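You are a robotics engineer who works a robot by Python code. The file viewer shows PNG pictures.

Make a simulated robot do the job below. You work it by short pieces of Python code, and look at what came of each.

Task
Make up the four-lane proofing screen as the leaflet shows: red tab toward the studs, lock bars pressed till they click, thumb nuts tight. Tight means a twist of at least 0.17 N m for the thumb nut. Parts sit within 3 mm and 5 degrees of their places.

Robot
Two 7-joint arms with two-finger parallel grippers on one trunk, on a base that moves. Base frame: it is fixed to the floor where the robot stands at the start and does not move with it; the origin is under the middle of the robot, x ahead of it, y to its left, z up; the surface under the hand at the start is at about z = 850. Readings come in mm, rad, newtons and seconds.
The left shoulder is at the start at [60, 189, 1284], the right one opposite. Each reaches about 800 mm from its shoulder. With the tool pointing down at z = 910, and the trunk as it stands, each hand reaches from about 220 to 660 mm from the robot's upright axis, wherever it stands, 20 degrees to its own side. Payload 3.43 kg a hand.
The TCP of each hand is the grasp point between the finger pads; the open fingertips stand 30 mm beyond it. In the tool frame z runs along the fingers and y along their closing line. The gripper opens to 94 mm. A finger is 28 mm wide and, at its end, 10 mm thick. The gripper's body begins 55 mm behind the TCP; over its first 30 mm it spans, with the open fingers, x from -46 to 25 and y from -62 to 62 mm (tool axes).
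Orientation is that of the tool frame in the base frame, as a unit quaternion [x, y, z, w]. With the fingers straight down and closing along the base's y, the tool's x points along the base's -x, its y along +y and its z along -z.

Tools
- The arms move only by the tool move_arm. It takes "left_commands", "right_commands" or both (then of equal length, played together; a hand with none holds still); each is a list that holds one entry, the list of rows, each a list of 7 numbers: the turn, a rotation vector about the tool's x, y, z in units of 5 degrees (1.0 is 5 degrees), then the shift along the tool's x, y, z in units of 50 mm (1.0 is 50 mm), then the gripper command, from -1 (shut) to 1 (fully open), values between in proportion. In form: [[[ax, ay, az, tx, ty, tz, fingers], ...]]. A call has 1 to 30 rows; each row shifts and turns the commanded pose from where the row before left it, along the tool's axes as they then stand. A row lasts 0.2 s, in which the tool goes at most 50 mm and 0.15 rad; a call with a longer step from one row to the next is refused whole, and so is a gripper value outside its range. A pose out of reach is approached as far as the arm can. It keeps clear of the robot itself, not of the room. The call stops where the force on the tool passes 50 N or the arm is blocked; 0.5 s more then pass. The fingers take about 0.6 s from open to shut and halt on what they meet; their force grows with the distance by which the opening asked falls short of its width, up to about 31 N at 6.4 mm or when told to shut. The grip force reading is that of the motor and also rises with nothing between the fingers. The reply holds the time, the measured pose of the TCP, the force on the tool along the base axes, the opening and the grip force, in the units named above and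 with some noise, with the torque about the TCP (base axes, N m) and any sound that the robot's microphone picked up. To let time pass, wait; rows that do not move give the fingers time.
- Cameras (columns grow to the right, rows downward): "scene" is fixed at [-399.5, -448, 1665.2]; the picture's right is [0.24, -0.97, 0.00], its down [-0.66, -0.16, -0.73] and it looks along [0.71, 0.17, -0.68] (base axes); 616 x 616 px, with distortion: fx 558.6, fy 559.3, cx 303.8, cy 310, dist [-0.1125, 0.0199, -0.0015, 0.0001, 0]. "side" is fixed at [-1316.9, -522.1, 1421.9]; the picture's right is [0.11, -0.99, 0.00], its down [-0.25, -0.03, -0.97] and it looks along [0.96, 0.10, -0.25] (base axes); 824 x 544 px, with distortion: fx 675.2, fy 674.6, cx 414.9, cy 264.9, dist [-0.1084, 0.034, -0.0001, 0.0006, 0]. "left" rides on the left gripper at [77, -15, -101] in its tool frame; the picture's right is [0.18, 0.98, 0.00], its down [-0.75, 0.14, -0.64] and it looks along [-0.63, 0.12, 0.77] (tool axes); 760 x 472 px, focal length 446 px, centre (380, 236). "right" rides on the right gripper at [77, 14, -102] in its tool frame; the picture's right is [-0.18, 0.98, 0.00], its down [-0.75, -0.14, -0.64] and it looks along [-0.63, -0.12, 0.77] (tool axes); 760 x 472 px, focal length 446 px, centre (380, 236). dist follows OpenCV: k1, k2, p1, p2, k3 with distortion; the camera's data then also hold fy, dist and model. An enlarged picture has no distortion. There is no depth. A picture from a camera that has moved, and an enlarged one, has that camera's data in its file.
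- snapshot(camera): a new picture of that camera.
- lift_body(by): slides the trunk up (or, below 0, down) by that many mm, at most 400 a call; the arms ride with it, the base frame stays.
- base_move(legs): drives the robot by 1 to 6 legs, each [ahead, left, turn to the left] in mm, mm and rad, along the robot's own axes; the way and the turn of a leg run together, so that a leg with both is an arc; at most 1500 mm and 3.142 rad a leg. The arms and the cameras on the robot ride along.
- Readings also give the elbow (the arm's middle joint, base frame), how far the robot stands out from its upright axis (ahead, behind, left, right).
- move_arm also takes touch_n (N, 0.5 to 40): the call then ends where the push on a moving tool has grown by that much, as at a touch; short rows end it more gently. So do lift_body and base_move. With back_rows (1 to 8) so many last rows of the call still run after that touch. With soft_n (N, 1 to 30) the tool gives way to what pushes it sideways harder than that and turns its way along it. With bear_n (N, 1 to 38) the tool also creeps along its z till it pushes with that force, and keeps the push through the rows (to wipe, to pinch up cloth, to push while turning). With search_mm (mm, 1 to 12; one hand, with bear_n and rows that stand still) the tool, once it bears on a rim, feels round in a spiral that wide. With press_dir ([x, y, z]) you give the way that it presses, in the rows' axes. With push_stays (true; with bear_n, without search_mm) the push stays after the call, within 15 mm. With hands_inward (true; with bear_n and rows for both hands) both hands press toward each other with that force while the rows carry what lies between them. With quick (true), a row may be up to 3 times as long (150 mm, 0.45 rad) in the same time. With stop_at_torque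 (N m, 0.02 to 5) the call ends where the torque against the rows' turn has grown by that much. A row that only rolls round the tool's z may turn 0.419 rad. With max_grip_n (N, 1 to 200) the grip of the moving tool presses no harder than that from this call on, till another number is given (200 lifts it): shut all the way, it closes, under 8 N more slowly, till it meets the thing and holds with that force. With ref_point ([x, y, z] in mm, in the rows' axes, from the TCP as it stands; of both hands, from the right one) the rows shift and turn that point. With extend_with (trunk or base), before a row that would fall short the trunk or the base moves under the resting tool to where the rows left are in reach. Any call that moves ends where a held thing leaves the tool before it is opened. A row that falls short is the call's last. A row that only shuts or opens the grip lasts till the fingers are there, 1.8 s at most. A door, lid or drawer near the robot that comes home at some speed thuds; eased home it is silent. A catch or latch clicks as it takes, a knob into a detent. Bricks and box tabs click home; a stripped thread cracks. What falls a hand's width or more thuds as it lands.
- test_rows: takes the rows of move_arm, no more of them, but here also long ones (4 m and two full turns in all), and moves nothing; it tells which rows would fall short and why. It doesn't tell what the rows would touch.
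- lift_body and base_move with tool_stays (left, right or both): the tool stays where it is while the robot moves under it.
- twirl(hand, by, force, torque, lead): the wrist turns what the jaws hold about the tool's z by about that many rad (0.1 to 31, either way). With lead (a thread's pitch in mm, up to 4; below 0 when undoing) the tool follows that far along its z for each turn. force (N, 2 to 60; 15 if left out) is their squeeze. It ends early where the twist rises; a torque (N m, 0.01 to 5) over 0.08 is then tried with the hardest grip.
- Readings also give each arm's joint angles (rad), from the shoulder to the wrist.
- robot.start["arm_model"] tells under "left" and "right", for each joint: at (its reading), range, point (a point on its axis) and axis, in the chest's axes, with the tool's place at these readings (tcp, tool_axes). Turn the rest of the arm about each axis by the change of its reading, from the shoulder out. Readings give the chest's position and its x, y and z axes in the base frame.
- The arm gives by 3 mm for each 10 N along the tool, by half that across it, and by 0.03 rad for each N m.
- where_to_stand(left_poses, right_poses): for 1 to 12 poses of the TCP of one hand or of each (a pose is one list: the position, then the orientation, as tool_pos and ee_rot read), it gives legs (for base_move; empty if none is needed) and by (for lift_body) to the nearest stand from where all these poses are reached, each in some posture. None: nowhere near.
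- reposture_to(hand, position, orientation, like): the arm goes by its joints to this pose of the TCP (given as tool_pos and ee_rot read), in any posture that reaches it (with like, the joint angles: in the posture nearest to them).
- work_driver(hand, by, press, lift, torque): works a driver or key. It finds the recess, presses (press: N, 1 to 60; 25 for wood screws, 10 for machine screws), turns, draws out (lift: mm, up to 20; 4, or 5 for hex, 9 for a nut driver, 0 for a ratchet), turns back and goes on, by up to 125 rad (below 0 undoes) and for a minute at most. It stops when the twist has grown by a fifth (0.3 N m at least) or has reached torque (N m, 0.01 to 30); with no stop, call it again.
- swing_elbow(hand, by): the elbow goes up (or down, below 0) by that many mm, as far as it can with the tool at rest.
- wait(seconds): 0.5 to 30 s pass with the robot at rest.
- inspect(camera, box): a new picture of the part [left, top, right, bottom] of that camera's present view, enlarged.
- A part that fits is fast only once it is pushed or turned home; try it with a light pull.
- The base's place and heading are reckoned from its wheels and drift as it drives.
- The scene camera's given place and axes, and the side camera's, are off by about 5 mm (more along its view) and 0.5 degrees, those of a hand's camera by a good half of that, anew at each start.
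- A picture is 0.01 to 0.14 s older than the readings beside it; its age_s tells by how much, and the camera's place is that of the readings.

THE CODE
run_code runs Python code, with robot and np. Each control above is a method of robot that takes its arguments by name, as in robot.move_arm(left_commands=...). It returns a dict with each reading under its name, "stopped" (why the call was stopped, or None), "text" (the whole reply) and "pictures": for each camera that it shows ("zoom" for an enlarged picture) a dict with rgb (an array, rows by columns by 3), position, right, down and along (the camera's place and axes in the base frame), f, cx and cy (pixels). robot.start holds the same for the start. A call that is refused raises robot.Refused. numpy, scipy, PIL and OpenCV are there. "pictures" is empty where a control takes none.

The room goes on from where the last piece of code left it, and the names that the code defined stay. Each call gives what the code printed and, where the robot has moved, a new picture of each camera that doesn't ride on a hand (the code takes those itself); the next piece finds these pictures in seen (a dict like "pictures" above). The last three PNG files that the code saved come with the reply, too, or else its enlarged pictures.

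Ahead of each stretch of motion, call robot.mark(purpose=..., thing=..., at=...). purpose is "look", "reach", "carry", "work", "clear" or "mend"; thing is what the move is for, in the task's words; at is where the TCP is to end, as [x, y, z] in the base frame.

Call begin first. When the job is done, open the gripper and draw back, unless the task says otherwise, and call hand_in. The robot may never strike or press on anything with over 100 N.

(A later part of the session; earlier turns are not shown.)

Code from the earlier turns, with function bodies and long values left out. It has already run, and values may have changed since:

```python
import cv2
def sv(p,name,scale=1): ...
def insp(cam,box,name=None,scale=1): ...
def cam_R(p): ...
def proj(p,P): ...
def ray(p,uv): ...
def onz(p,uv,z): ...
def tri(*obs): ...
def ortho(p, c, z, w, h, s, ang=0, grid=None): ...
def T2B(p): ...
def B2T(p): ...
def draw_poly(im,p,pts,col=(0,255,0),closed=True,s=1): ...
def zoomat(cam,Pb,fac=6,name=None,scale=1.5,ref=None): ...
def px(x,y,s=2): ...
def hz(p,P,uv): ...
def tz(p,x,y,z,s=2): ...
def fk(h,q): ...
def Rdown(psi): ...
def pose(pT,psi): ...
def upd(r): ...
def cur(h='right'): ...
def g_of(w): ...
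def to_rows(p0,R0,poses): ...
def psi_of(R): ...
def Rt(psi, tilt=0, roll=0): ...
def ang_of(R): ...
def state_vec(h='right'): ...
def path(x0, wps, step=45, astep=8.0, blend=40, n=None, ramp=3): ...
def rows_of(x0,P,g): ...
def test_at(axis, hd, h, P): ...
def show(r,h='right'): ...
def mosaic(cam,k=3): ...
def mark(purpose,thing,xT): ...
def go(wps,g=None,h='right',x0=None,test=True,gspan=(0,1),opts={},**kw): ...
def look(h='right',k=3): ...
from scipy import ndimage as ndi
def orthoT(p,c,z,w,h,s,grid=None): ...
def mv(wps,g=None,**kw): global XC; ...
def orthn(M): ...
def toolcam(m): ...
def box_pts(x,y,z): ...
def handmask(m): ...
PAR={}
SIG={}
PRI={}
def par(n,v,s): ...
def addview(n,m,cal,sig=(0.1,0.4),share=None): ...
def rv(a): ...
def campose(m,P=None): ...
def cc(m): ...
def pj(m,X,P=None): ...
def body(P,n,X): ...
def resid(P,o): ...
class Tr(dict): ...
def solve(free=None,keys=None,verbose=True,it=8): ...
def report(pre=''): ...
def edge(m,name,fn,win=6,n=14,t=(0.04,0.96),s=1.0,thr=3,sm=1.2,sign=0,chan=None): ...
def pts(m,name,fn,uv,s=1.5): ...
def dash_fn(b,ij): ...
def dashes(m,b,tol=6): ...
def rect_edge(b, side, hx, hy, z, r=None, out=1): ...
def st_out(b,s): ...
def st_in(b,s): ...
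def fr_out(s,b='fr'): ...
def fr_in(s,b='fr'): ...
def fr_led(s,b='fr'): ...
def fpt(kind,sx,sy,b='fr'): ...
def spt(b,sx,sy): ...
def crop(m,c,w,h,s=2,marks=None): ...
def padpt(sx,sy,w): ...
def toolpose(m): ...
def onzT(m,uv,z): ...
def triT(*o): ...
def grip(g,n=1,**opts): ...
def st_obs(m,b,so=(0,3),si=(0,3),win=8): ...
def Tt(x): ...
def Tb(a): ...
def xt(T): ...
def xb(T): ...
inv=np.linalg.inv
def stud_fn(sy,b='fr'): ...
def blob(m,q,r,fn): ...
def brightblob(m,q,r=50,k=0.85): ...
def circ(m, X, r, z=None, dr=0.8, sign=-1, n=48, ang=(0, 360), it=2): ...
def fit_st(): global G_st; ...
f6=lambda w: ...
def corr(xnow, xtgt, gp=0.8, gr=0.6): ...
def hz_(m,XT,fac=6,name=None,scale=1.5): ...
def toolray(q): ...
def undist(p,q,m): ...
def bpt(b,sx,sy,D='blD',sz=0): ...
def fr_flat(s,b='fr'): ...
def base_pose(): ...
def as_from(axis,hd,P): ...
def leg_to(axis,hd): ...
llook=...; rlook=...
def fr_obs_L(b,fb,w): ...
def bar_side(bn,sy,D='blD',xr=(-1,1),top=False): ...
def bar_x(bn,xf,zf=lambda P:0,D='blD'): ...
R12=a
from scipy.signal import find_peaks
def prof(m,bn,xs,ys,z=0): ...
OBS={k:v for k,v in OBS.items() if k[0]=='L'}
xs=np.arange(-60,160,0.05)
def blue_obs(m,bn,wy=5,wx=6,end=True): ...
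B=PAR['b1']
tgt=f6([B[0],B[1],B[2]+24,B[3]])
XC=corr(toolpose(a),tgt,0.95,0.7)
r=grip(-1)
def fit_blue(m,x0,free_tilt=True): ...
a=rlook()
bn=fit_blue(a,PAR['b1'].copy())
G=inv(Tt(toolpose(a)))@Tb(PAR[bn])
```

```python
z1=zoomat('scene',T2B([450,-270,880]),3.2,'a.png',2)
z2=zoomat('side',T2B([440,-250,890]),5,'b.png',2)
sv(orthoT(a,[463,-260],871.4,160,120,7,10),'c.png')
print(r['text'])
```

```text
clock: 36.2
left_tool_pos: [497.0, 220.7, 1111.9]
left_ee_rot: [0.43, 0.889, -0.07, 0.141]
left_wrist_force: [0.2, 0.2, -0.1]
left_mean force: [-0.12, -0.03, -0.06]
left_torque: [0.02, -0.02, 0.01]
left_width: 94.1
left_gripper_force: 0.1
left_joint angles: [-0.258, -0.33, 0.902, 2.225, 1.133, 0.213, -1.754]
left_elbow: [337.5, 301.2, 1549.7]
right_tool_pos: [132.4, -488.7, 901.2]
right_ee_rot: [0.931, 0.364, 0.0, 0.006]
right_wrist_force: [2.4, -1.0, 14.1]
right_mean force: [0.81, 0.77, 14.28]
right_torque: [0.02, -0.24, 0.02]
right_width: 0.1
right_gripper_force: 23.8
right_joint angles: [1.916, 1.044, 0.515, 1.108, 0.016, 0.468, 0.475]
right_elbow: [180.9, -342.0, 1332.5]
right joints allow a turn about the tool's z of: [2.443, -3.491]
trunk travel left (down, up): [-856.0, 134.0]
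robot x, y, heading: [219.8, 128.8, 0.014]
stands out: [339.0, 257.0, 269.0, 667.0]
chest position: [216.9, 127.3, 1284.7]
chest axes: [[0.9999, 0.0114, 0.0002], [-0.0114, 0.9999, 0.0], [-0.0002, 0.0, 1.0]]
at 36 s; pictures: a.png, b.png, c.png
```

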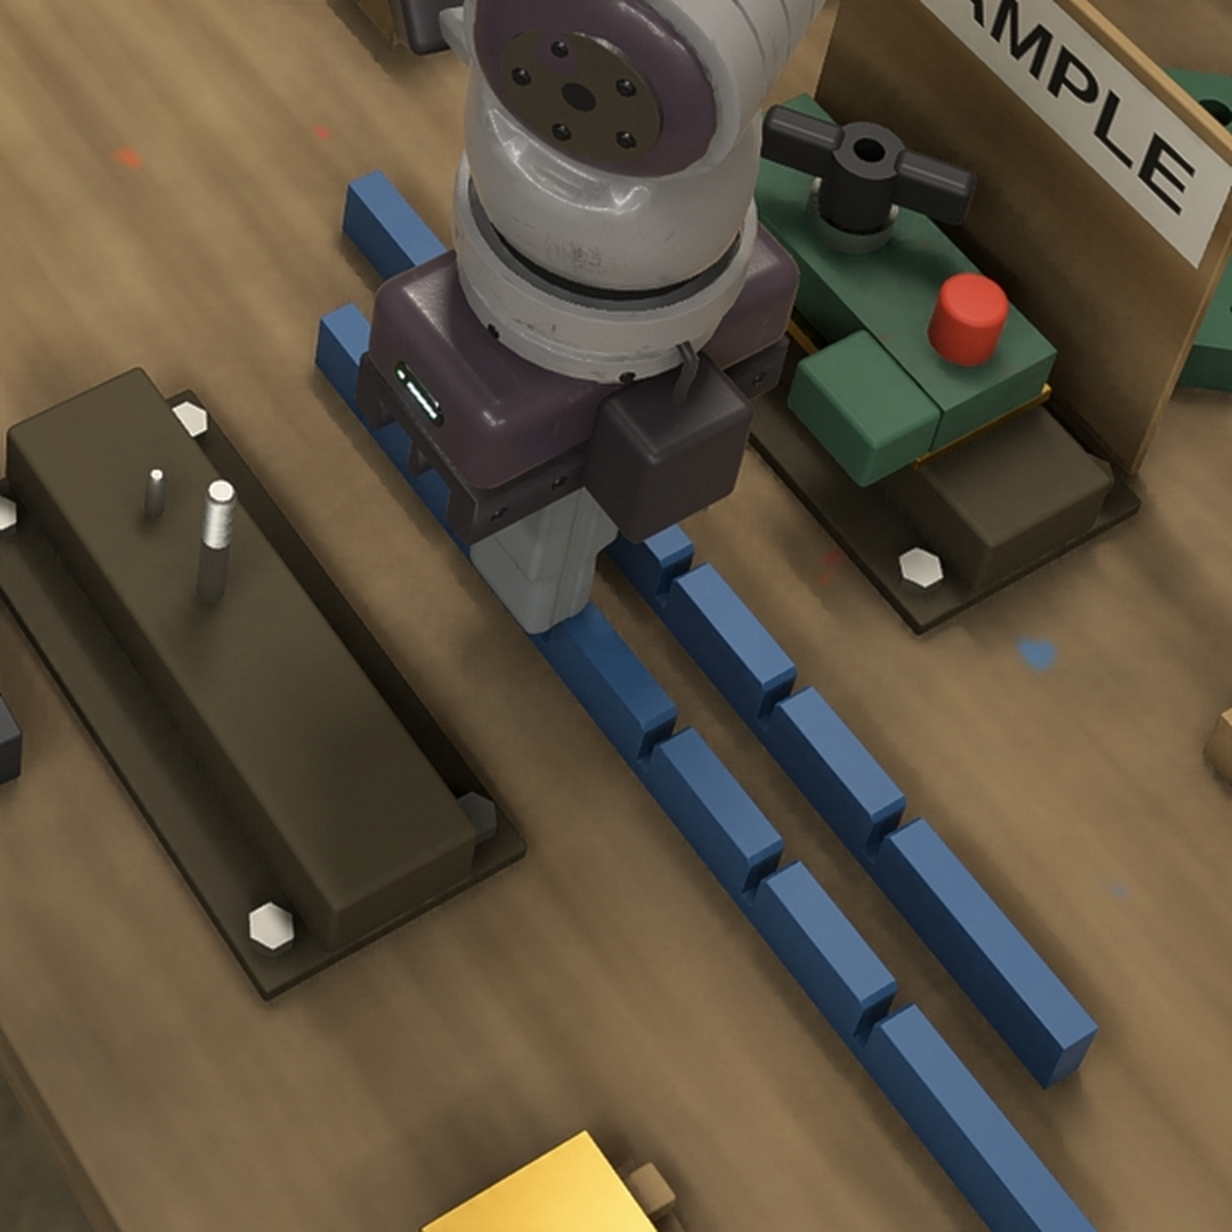

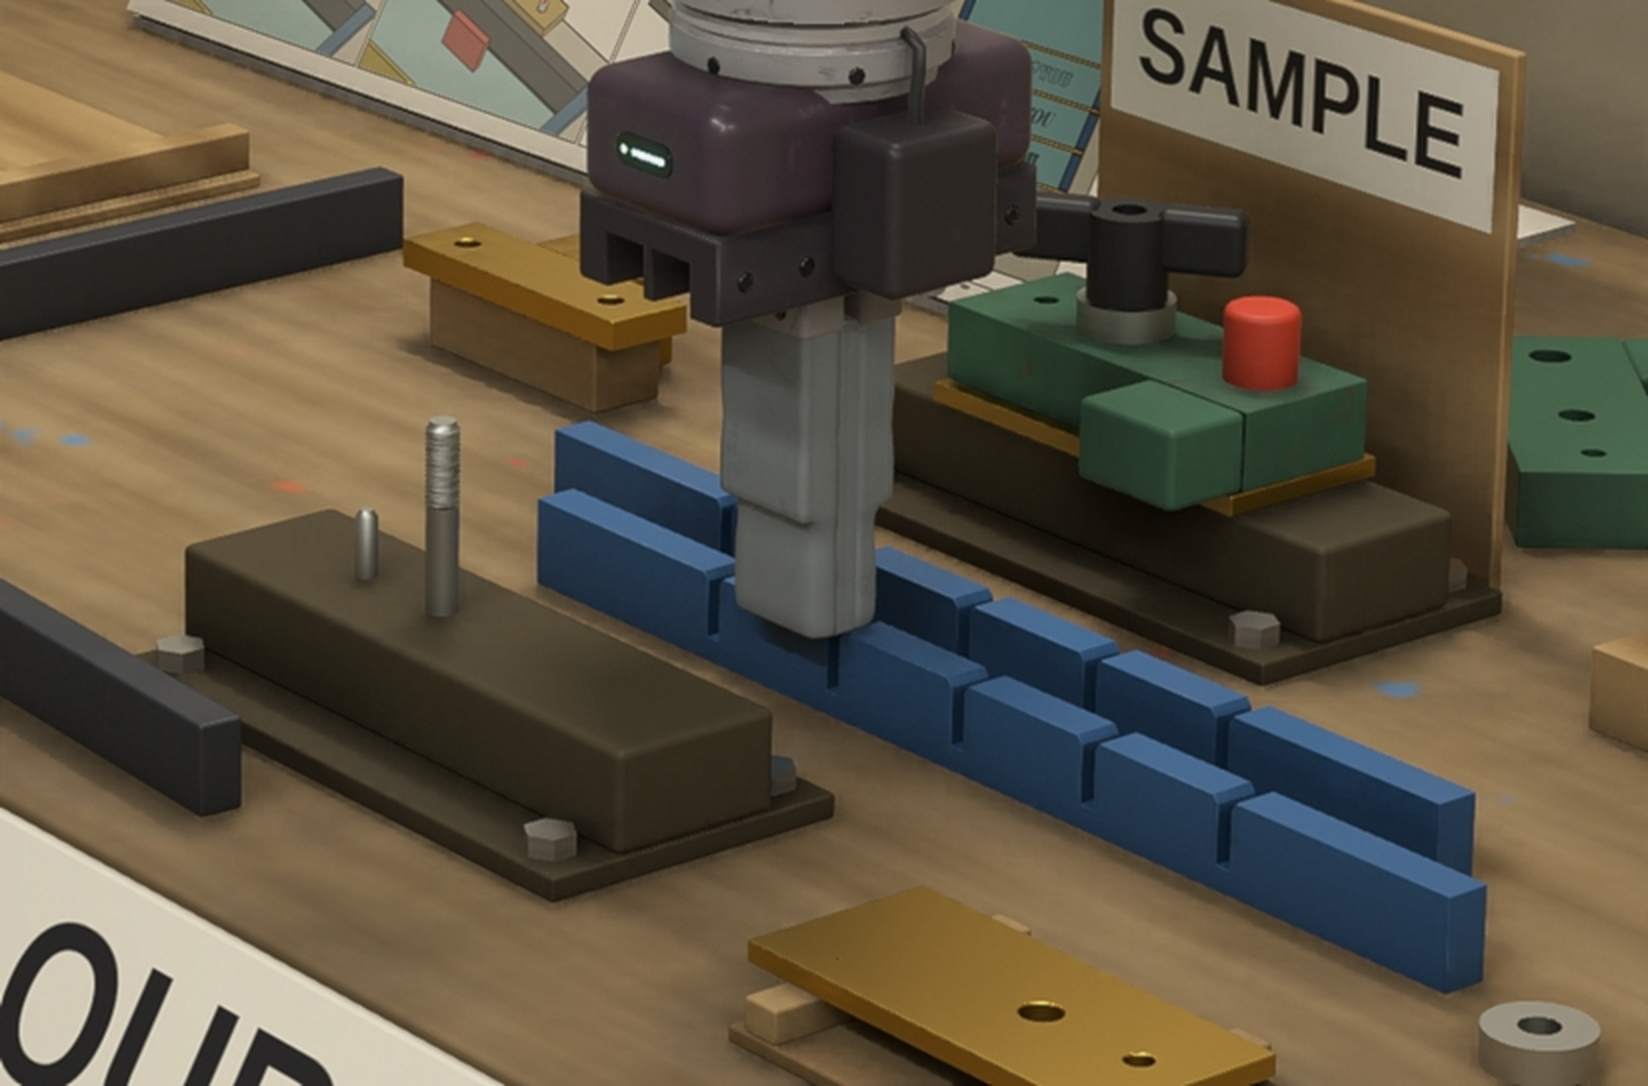

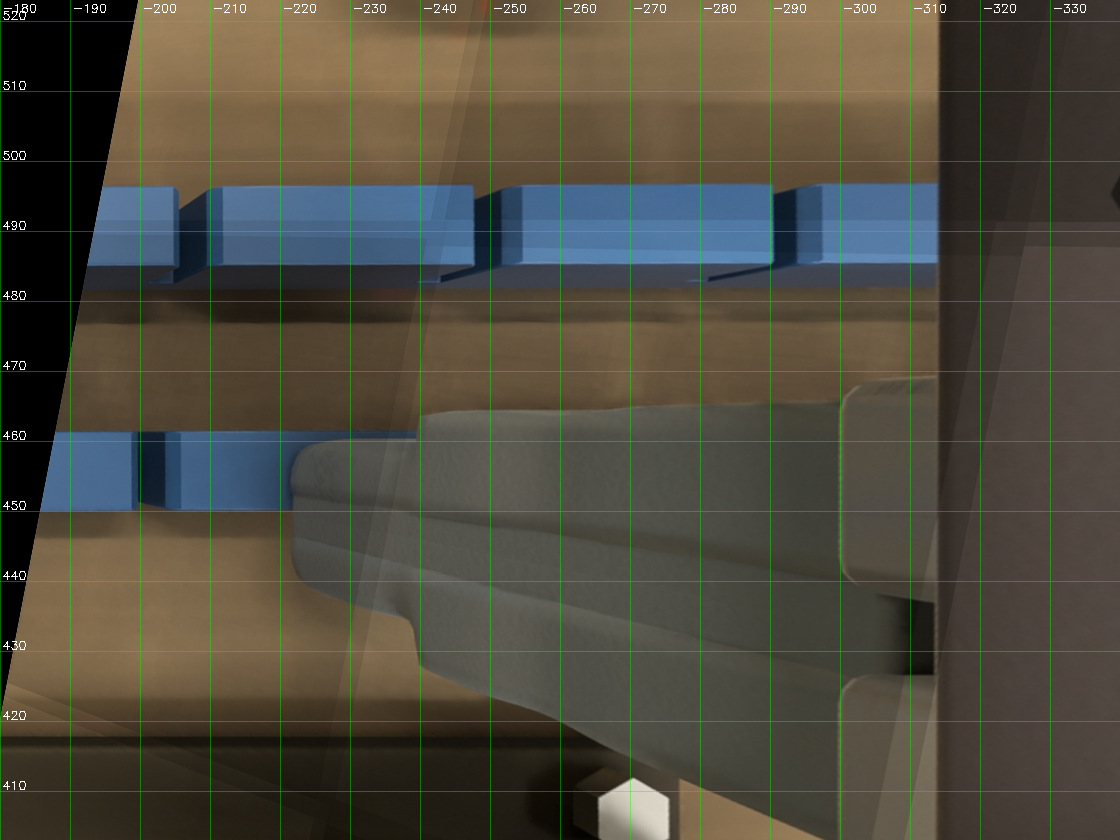

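```python
mark('mend','first blue lock bar',[453.2,-286.4,895.4])
r=mv([XC+[0,0,24,0,0,0],[453.2,-286.4,919,-90.1]],g=g_of(30),gspan=(0.2,0.7),step=15,ramp=2,blend=10)
a=rlook(); sv(a,'a.png',0.5); bn=fit_blue(a,[453.2,-286.4,871.4,-90.1]); print(toolpose(a))
```

```text
stop: None | x [ 454.15 -287.32  917.6   -90.18   -0.02   -0.26] w 31.3 gf 0.0 F [0.49 0.09 0.1 ] M [0.01 0.01 0.03] t 38.0
   right joints allow a turn about the tool's z of: [2.443, -3.316]
   meas-cmd [ 0.95 -0.92 -1.4  -0.08 -0.02 -0.26]
bR16 [ 454.28 -287.04  870.27  -90.05] +- [0.03 0.06 0.12 0.05]
[('s1', 10, 0.2), ('s-1', 10, 0.2), ('k-1', 1, 0.0), ('k0', 1, 0.0), ('k1', 1, 0.1)]
[ 454.36 -285.93  917.25  -90.32    0.14   -0.21]
at 38 s; pictures: scene, side, a.png
```

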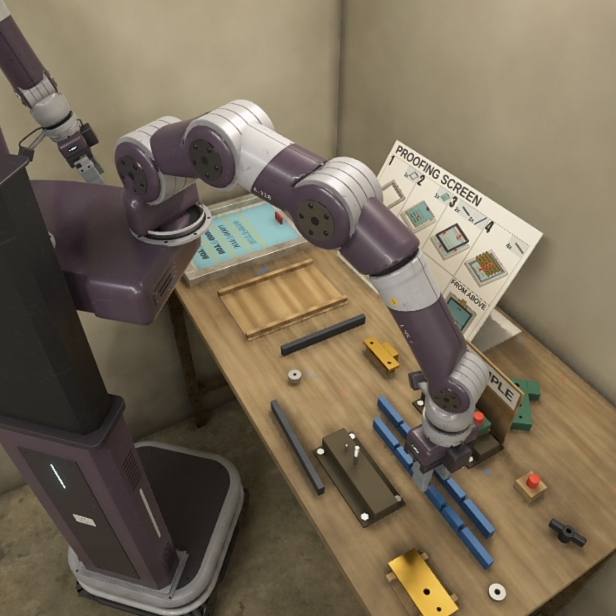

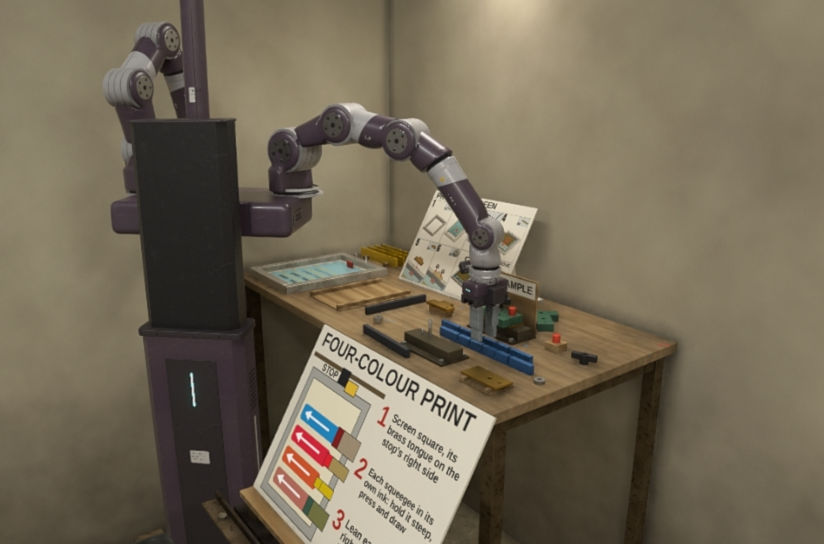

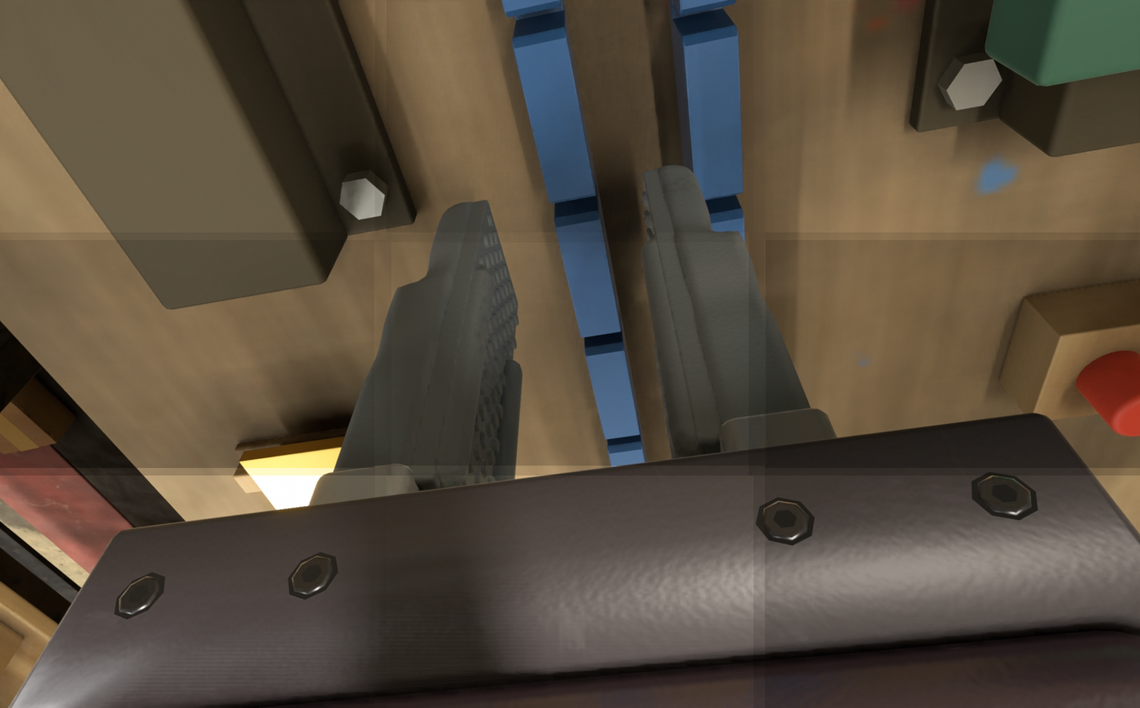

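```python
B=PAR[bn]; tgt=f6([B[0],B[1],B[2]+24,B[3]]); XC=corr(toolpose(a),tgt,0.9,0.6)
mark('reach','first blue lock bar',tgt)
r=mv([tgt],g=g_of(25),step=5,ramp=1,opts=dict(touch_n=4))
a=rlook(); bn=fit_blue(a,B.copy()); G0=inv(Tt(toolpose(a)))@Tb(PAR[bn]); print(G0[:3,3])
if r['stopped'] is None and abs(G0[1,3])<2.5 and 22<G0[2,3]<25.5 and any(bn+'k0' in k for k in OBS):
    r=grip(-1)
    a=rlook(); sv(a,'a.png',0.5); bn=fit_blue(a,PAR[bn].copy()); print(toolpose(a))
    G=inv(Tt(toolpose(a)))@Tb(PAR[bn]); print(G[:3,3])
```

```text
stop: None | x [ 453.41 -288.41  895.7   -89.93   -0.28   -0.23] w 25.1 gf 0.1 F [-0.09  0.49  0.2 ] M [0.05 0.02 0.01] t 39.5
   right joints allow a turn about the tool's z of: [2.443, -3.316]
   meas-cmd [-0.87 -1.37  1.43  0.12 -0.28 -0.23]
bR17 [ 453.73 -287.14  871.27  -90.04] +- [0.18 0.07 0.15 0.39]
[('s1', 3, 0.2), ('s-1', 3, 0.1), ('k-1', 1, 0.0), ('k0', 1, 0.0)]
[-0.19  1.69 24.47]
stop: None | x [ 454.37 -287.53  894.9   -89.93   -0.28   -0.23] w 10.7 gf 31.1 F [ 0.5  -0.05  0.1 ] M [-0.04 -0.01  0.  ] t 40.1
   right joints allow a turn about the tool's z of: [2.443, -3.316]
bR18 [ 454.8  -288.03  870.59  -89.89] +- [0.39 0.29 1.01 0.74]
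[('s1', 2, 0.0), ('s-1', 2, 0.0), ('k-1', 1, 0.0)]
[ 454.83 -287.92  895.57  -89.82   -0.13   -0.25]
[-0.17 -0.13 24.99]
at 40 s; pictures: scene, side, a.png
```

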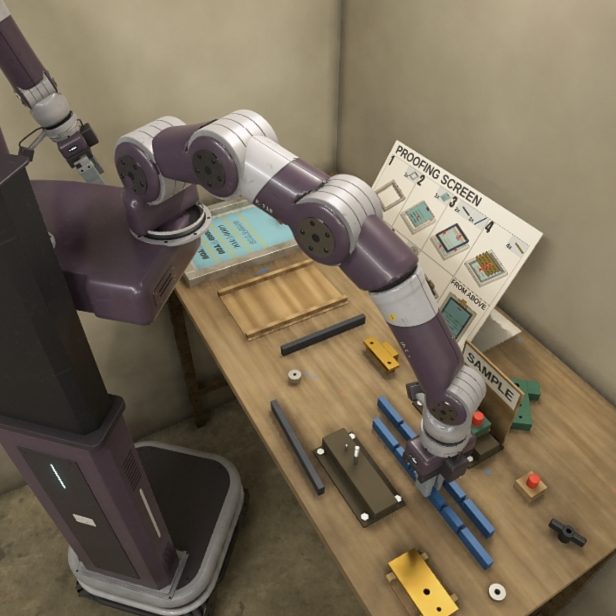

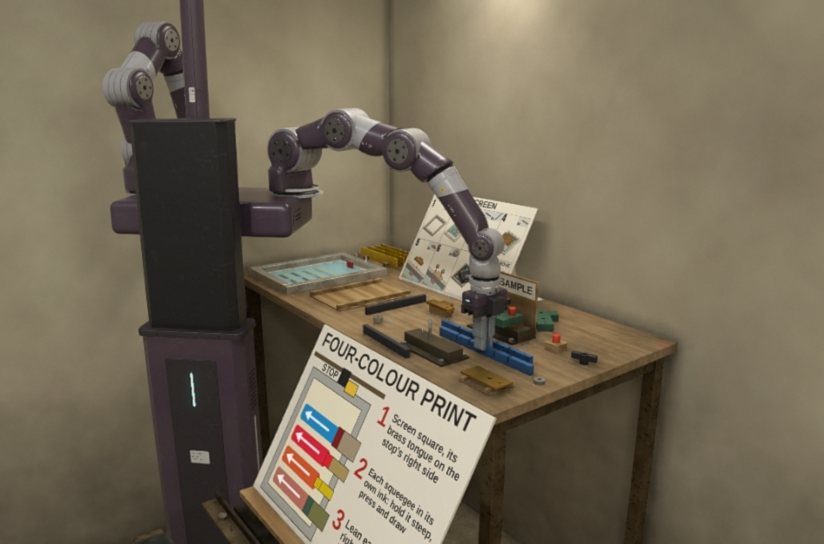

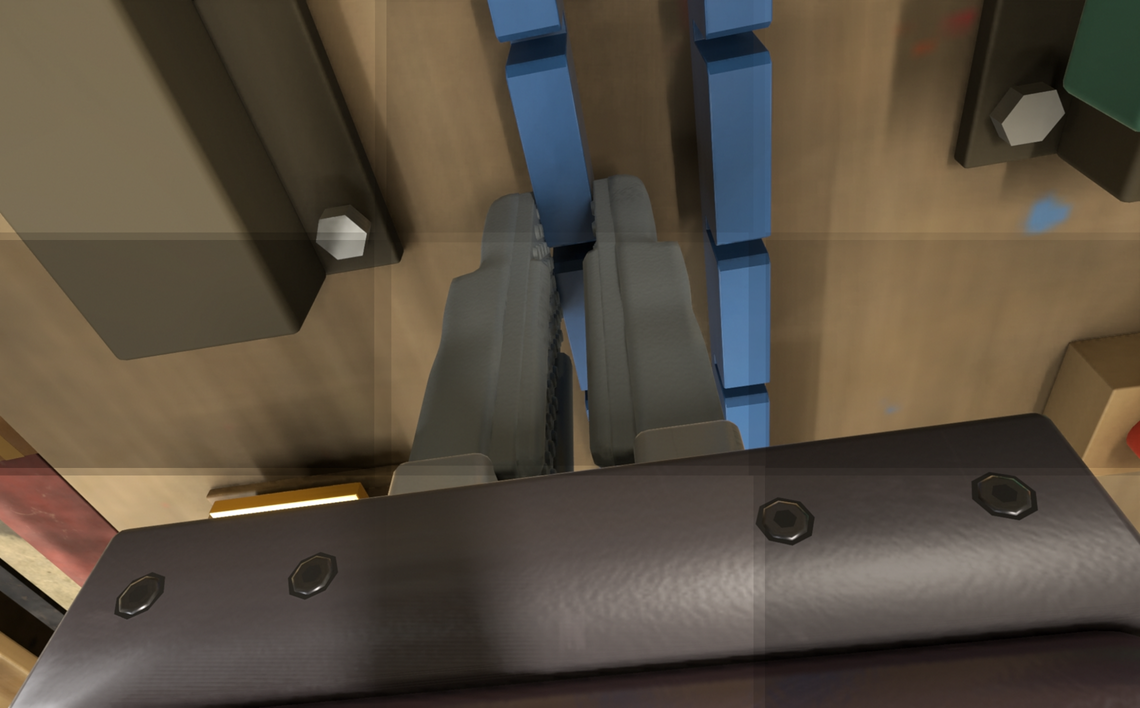

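```python
def mkG(x,z,tilt): 
    T=inv(Tt(f6([0,0,0,0,tilt,0])))@Tb([0,0,0,0]); T[:3,3]=[x,0,z]; return T
G=mkG(-0.2,24.5,-0.15); FB='frA'
def tool_for(xf,G_=None): return xt(Tb(PAR[FB])@Tb(f6(xf))@inv(G if G_ is None else G_))
YB=110-5.6
tgt=tool_for([2,YB-3,21+12,0,0,-1.2]); print(tgt)
mark('carry','first blue lock bar',tool_for([0,YB,7,0]))
r=mv([[XC[0],XC[1],990,-90],[455,0,1000,-85],[476,560,985,tgt[3]],tgt+[0,0,35,0,0,0],tgt],blend=40)
a=rlook(); b=llook(); sv(a,'a.png',0.5); sv(b,'b.png',0.6)
```

```text
[479.29 615.56 930.67  -0.19   1.05   0.  ]
stop: None | x [475.96 613.92 932.3   -0.03   0.87  -0.  ] w 10.7 gf 31.2 F [-0.67 -1.01 -1.1 ] M [0.02 0.02 0.  ] t 46.3
   right joints allow a turn about the tool's z of: [1.745, -4.014]
   meas-cmd [-3.33 -1.63  1.63  0.16 -0.18 -0.  ]
at 46 s; pictures: scene, side, a.png, b.png
```

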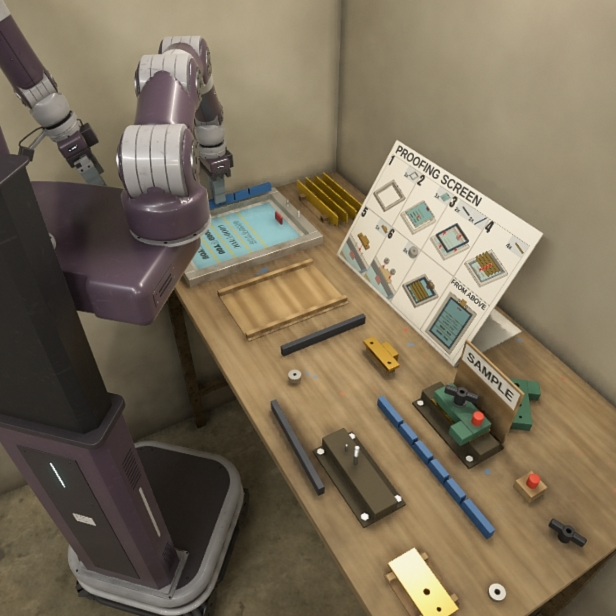

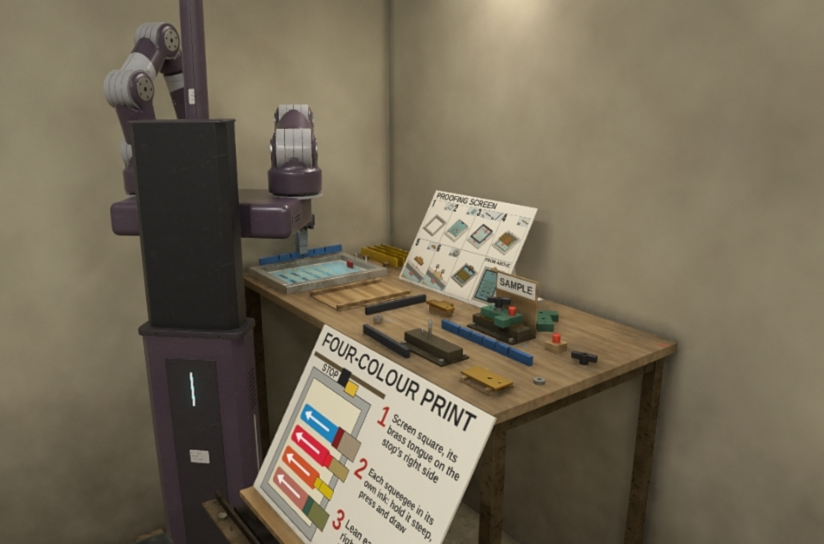

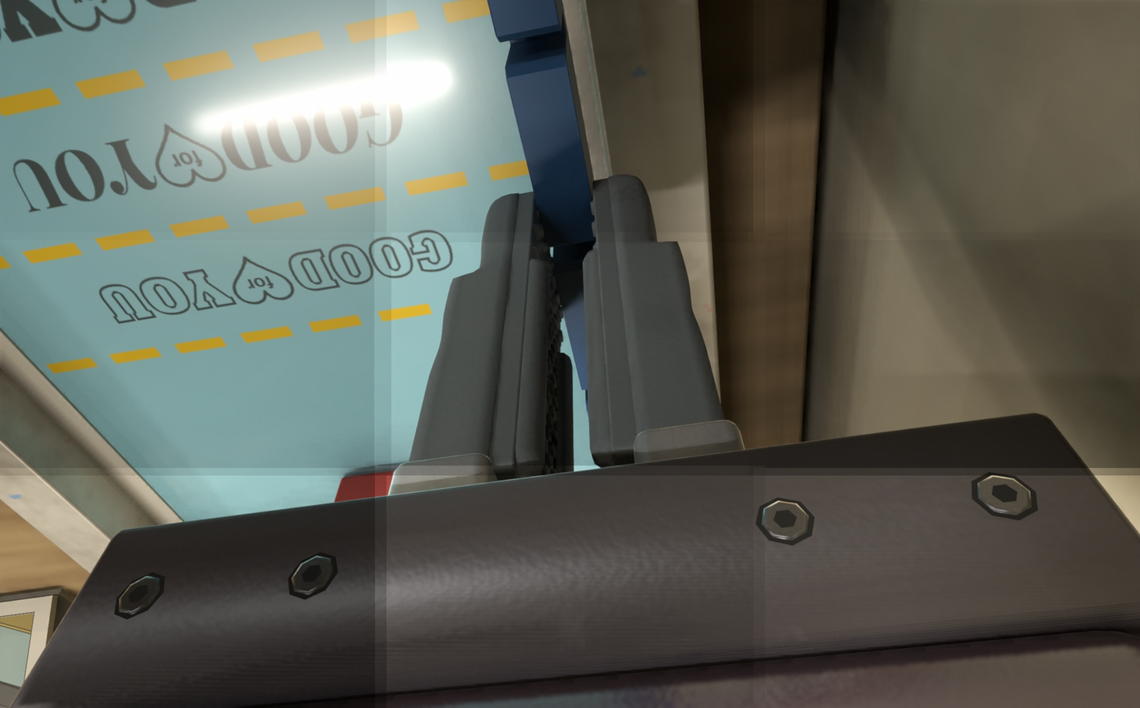

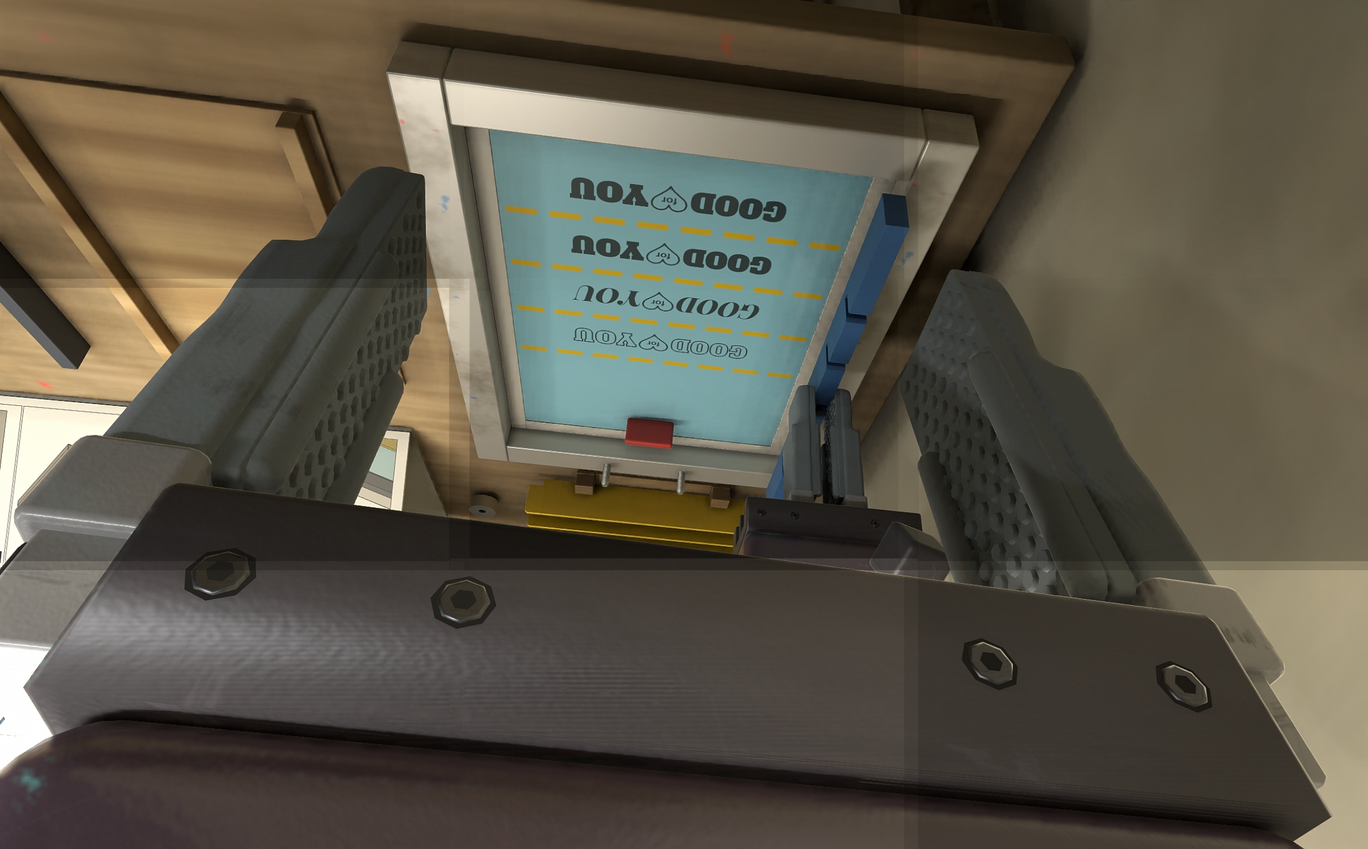

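```python
SB='stA'
def loc(m,studs=False,si=()):
    SIG[m['vp']][:]=[0.12]*3+[2.5]*3
    for i in range(3):
        n=st_obs(m,SB,so=(),si=si,win=10 if i==0 else 4)
        if m['hand']=='left': edge(m,'fi2',fr_in(2,FB),win=10 if i==0 else 4)
        if studs:
            for sy in(1,-1):
                X=stud_fn(sy,FB)(PAR); q=pj(m,X)
                if 40<q[1]<1000 and 40<q[0]<2240 and not m['mask'][int(q[1]),int(q[0])]:
                    c,X,r_,e=circ(m,X,2.02,dr=1.0,it=3)
                    if e<0.06 and abs(r_-2.02)<0.12: pts(m,'stud%d'%sy,stud_fn(sy,FB),c,0.7)
        solve(free=[m['vp']],keys=[k for k in OBS if OBS[k]['view']==m['name']],verbose=False)
    print(m['name'],'dashes',n,'corr',PAR[m['vp']],[(kk.split(':')[1],round(float(np.sqrt(np.mean(resid(PAR,o)**2))),1)) for kk,o in OBS.items() if o['view']==m['name']])
def inframe(T): return xb(inv(Tb(PAR[FB]))@T)
def boxmarks(m,T,L,W,H): return pj(m,box_pts((-L/2,L/2),(-W/2,W/2),(0,-H))@T[:3,:3].T+T[:3,3])
loc(a); loc(b); Tbar=Tt(toolpose(a))@G; print(toolpose(a),inframe(Tbar))
mk=boxmarks(b,Tbar,298.8,11.2,21); sv(crop(b,mk[0],260,200,5,mk),'a.png')
```

```text
R19 dashes 15 corr [ 0.04 -0.09  0.03  0.13 -0.44  0.92] [('dash', 0.3)]
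L20 dashes 32 corr [ 0.02 -0.03  0.08 -0.21 -0.15  0.14] [('dash', 0.3), ('fi2', 0.5)]
[475.74 615.4  932.17  -0.04   0.98  -0.01] [ -1.58 101.23  34.5    0.15   0.01  -1.13]
at 46 s; pictures: a.png
```

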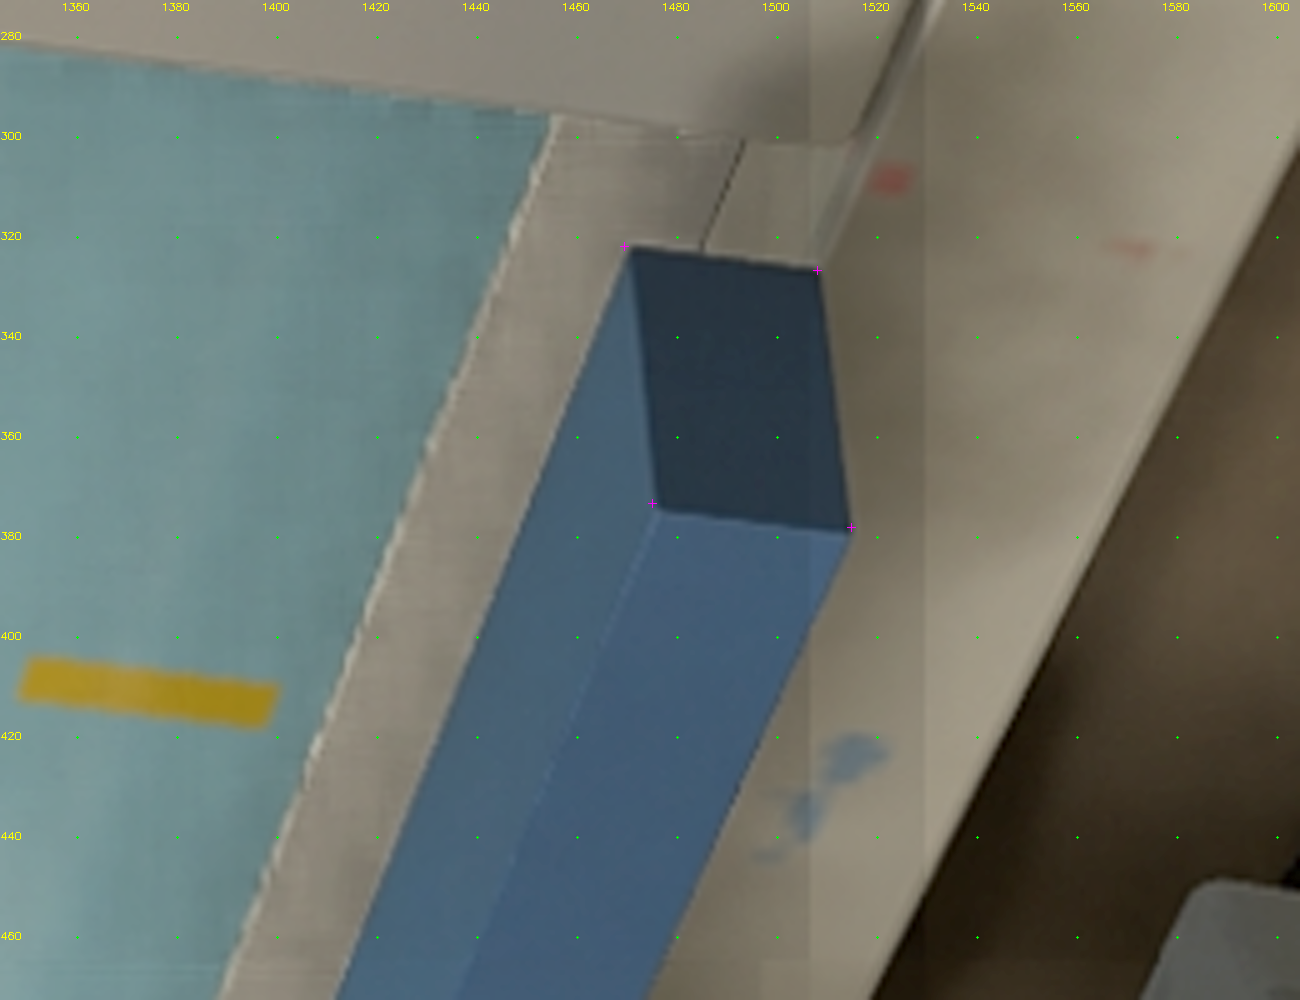

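```python
tgt=tool_for([1.2,YB-2.5,21.4,0,0,-1.2]); XC=corr(toolpose(a),tgt,0.85,0.5)
r=mv([tgt+[0,0,5,0,0,0],tgt],step=3,ramp=1,blend=2,opts=dict(touch_n=2.5))
a=rlook(); loc(a); print(inframe(Tt(toolpose(a))@G)); sv(a,'a.png',0.3)
```

```text
stop: None | x [478.77 616.5  920.2   -0.03   0.87  -0.  ] w 10.7 gf 31.1 F [-0.5   0.19 -1.2 ] M [-0.01  0.01 -0.01] t 47.8
   right joints allow a turn about the tool's z of: [1.745, -4.014]
   meas-cmd [ 0.28  0.44  1.13  0.16 -0.18 -0.  ]
R21 dashes 14 corr [ 0.03 -0.04  0.01 -0.25 -1.35  0.99] [('dash', 0.3)]
[  1.66 102.1   22.7    0.16   0.02  -1.17]
at 48 s; pictures: scene, side, a.png
```

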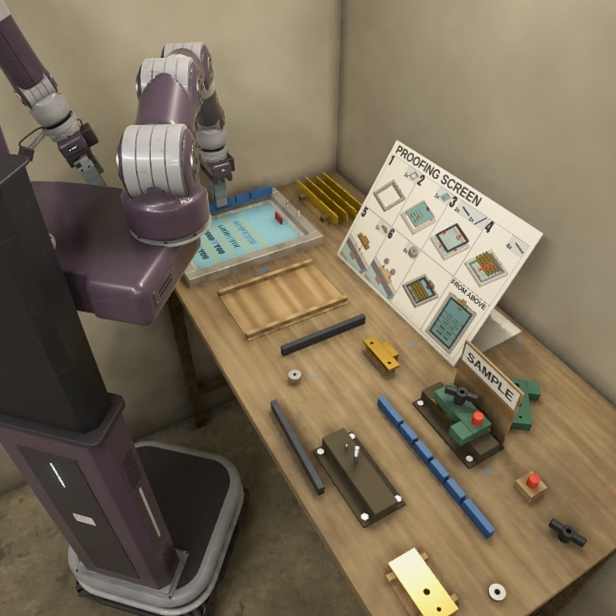

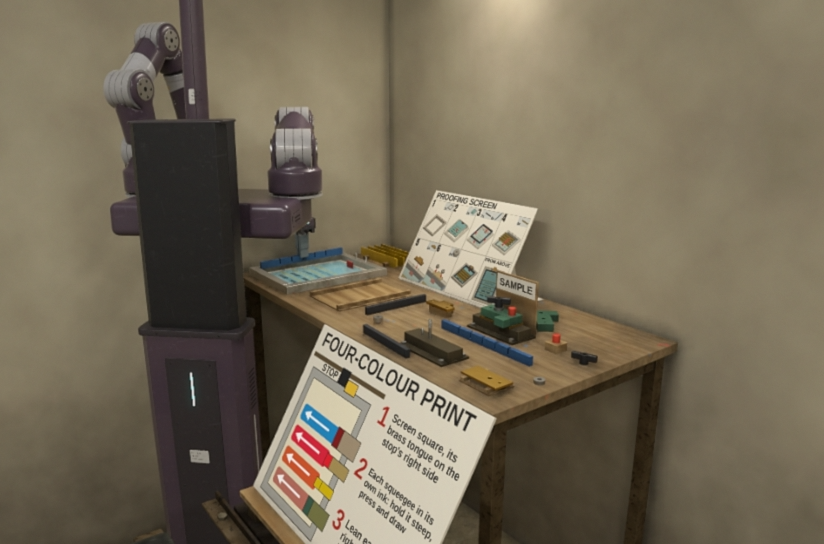

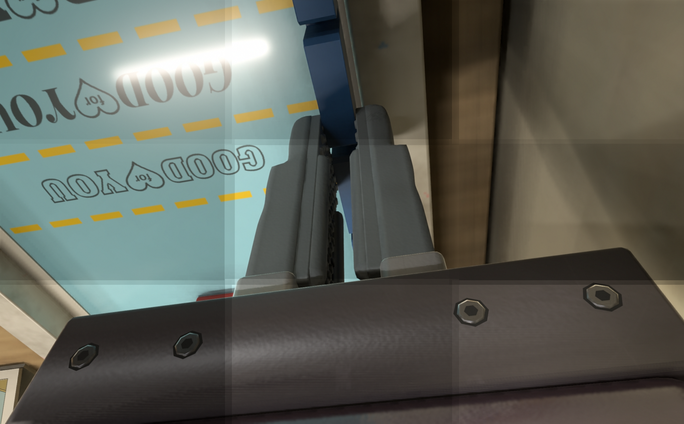

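```python
r=mv([XC+[-2.2,1.0,-2,0,0,0],XC+[-2.3,1.2,-7.5,0,0,0]],step=1.5,ramp=1,blend=0.5,opts=dict(touch_n=3))
a=rlook(); loc(a); print(inframe(Tt(toolpose(a))@G)); z=zoomat('side',T2B([480,615,880]),6,'a.png',1.5)
```

```text
stop: None | x [476.27 617.33 912.5   -0.03   0.77   0.04] w 10.7 gf 31.4 F [-0.21 -0.08 -0.9 ] M [0.01 0.   0.  ] t 49.3
   right joints allow a turn about the tool's z of: [1.745, -4.014]
   meas-cmd [ 0.07  0.07  0.93  0.16 -0.28  0.04]
R22 dashes 14 corr [-0.08 -0.11  0.08 -0.19 -0.19  0.05] [('dash', 0.3)]
[ -0.23 102.82  14.78   0.17  -0.    -1.17]
at 49 s; pictures: scene, side, a.png
```

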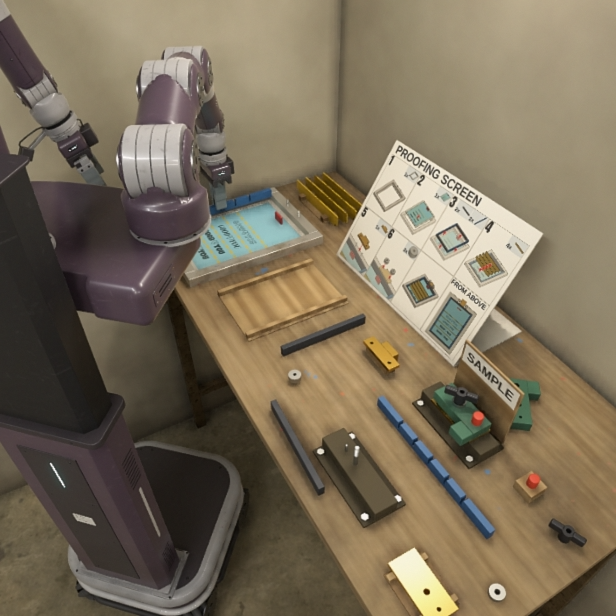

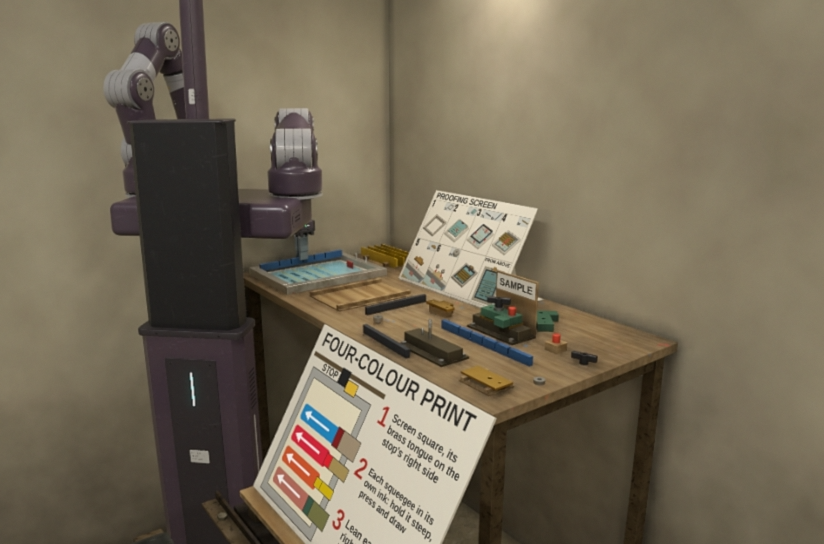

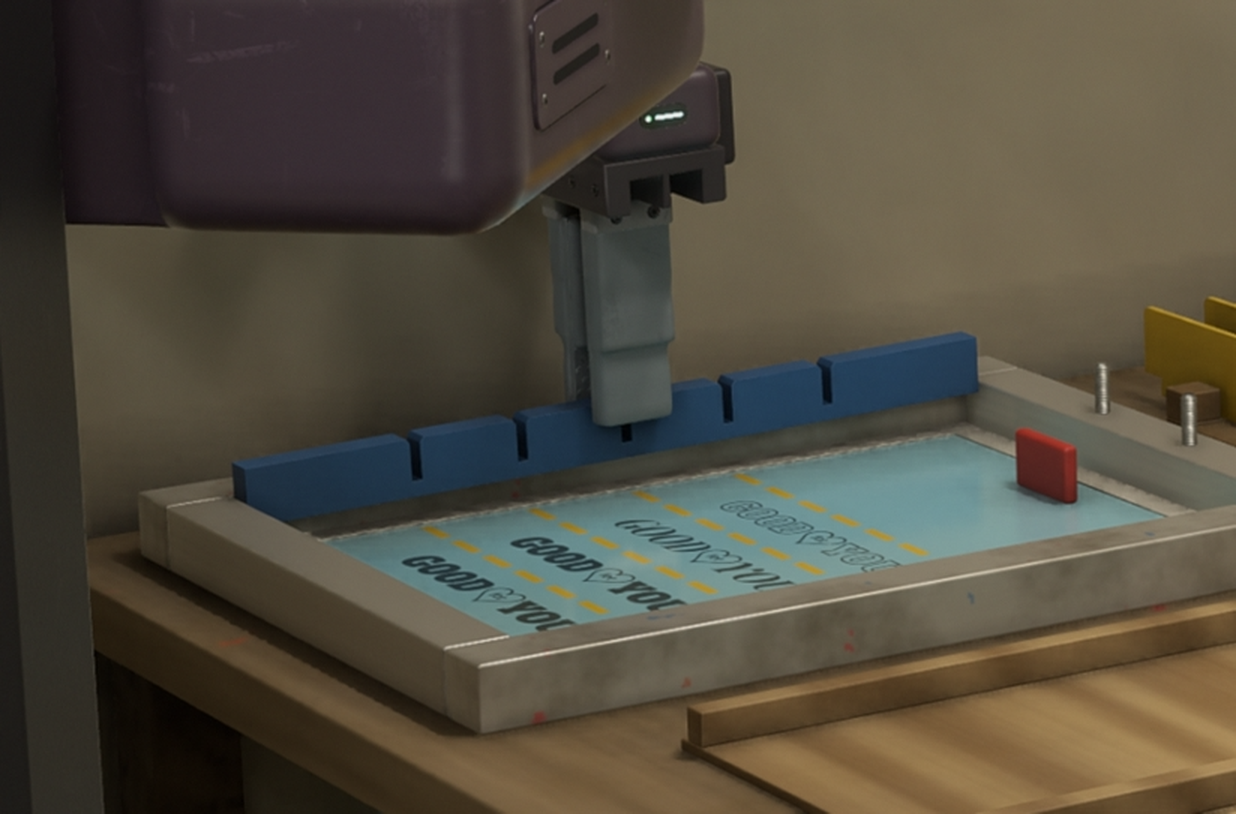

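```python
tgt=tool_for([0,104.0,6.2,0]); XC=corr(toolpose(a),tgt,1,0.9)
r=mv([tgt+[0,0,4,0,0,0],tgt],step=1.5,astep=0.35,ramp=1,blend=1,opts=dict(touch_n=4))
a=rlook(); loc(a); print(inframe(Tt(toolpose(a))@G)); z=zoomat('side',T2B([480,615,880]),6,'a.png',1.5)
```

```text
stop: None | x [477.84 618.87 904.6   -0.13  -0.    -0.  ] w 10.7 gf 30.7 F [ 0.56 -1.89 -0.7 ] M [-0.11 -0.   -0.04] t 50.8
   right joints allow a turn about the tool's z of: [1.92, -4.014]
   meas-cmd [0.03 0.71 0.72 0.06 0.15 0.  ]
R23 dashes 12 corr [ 0.01 -0.13  0.   -0.06 -0.24  1.82] [('dash', 0.4)]
[  0.39 104.09   6.11   0.07  -0.02  -0.38]
at 51 s; pictures: scene, side, a.png
```

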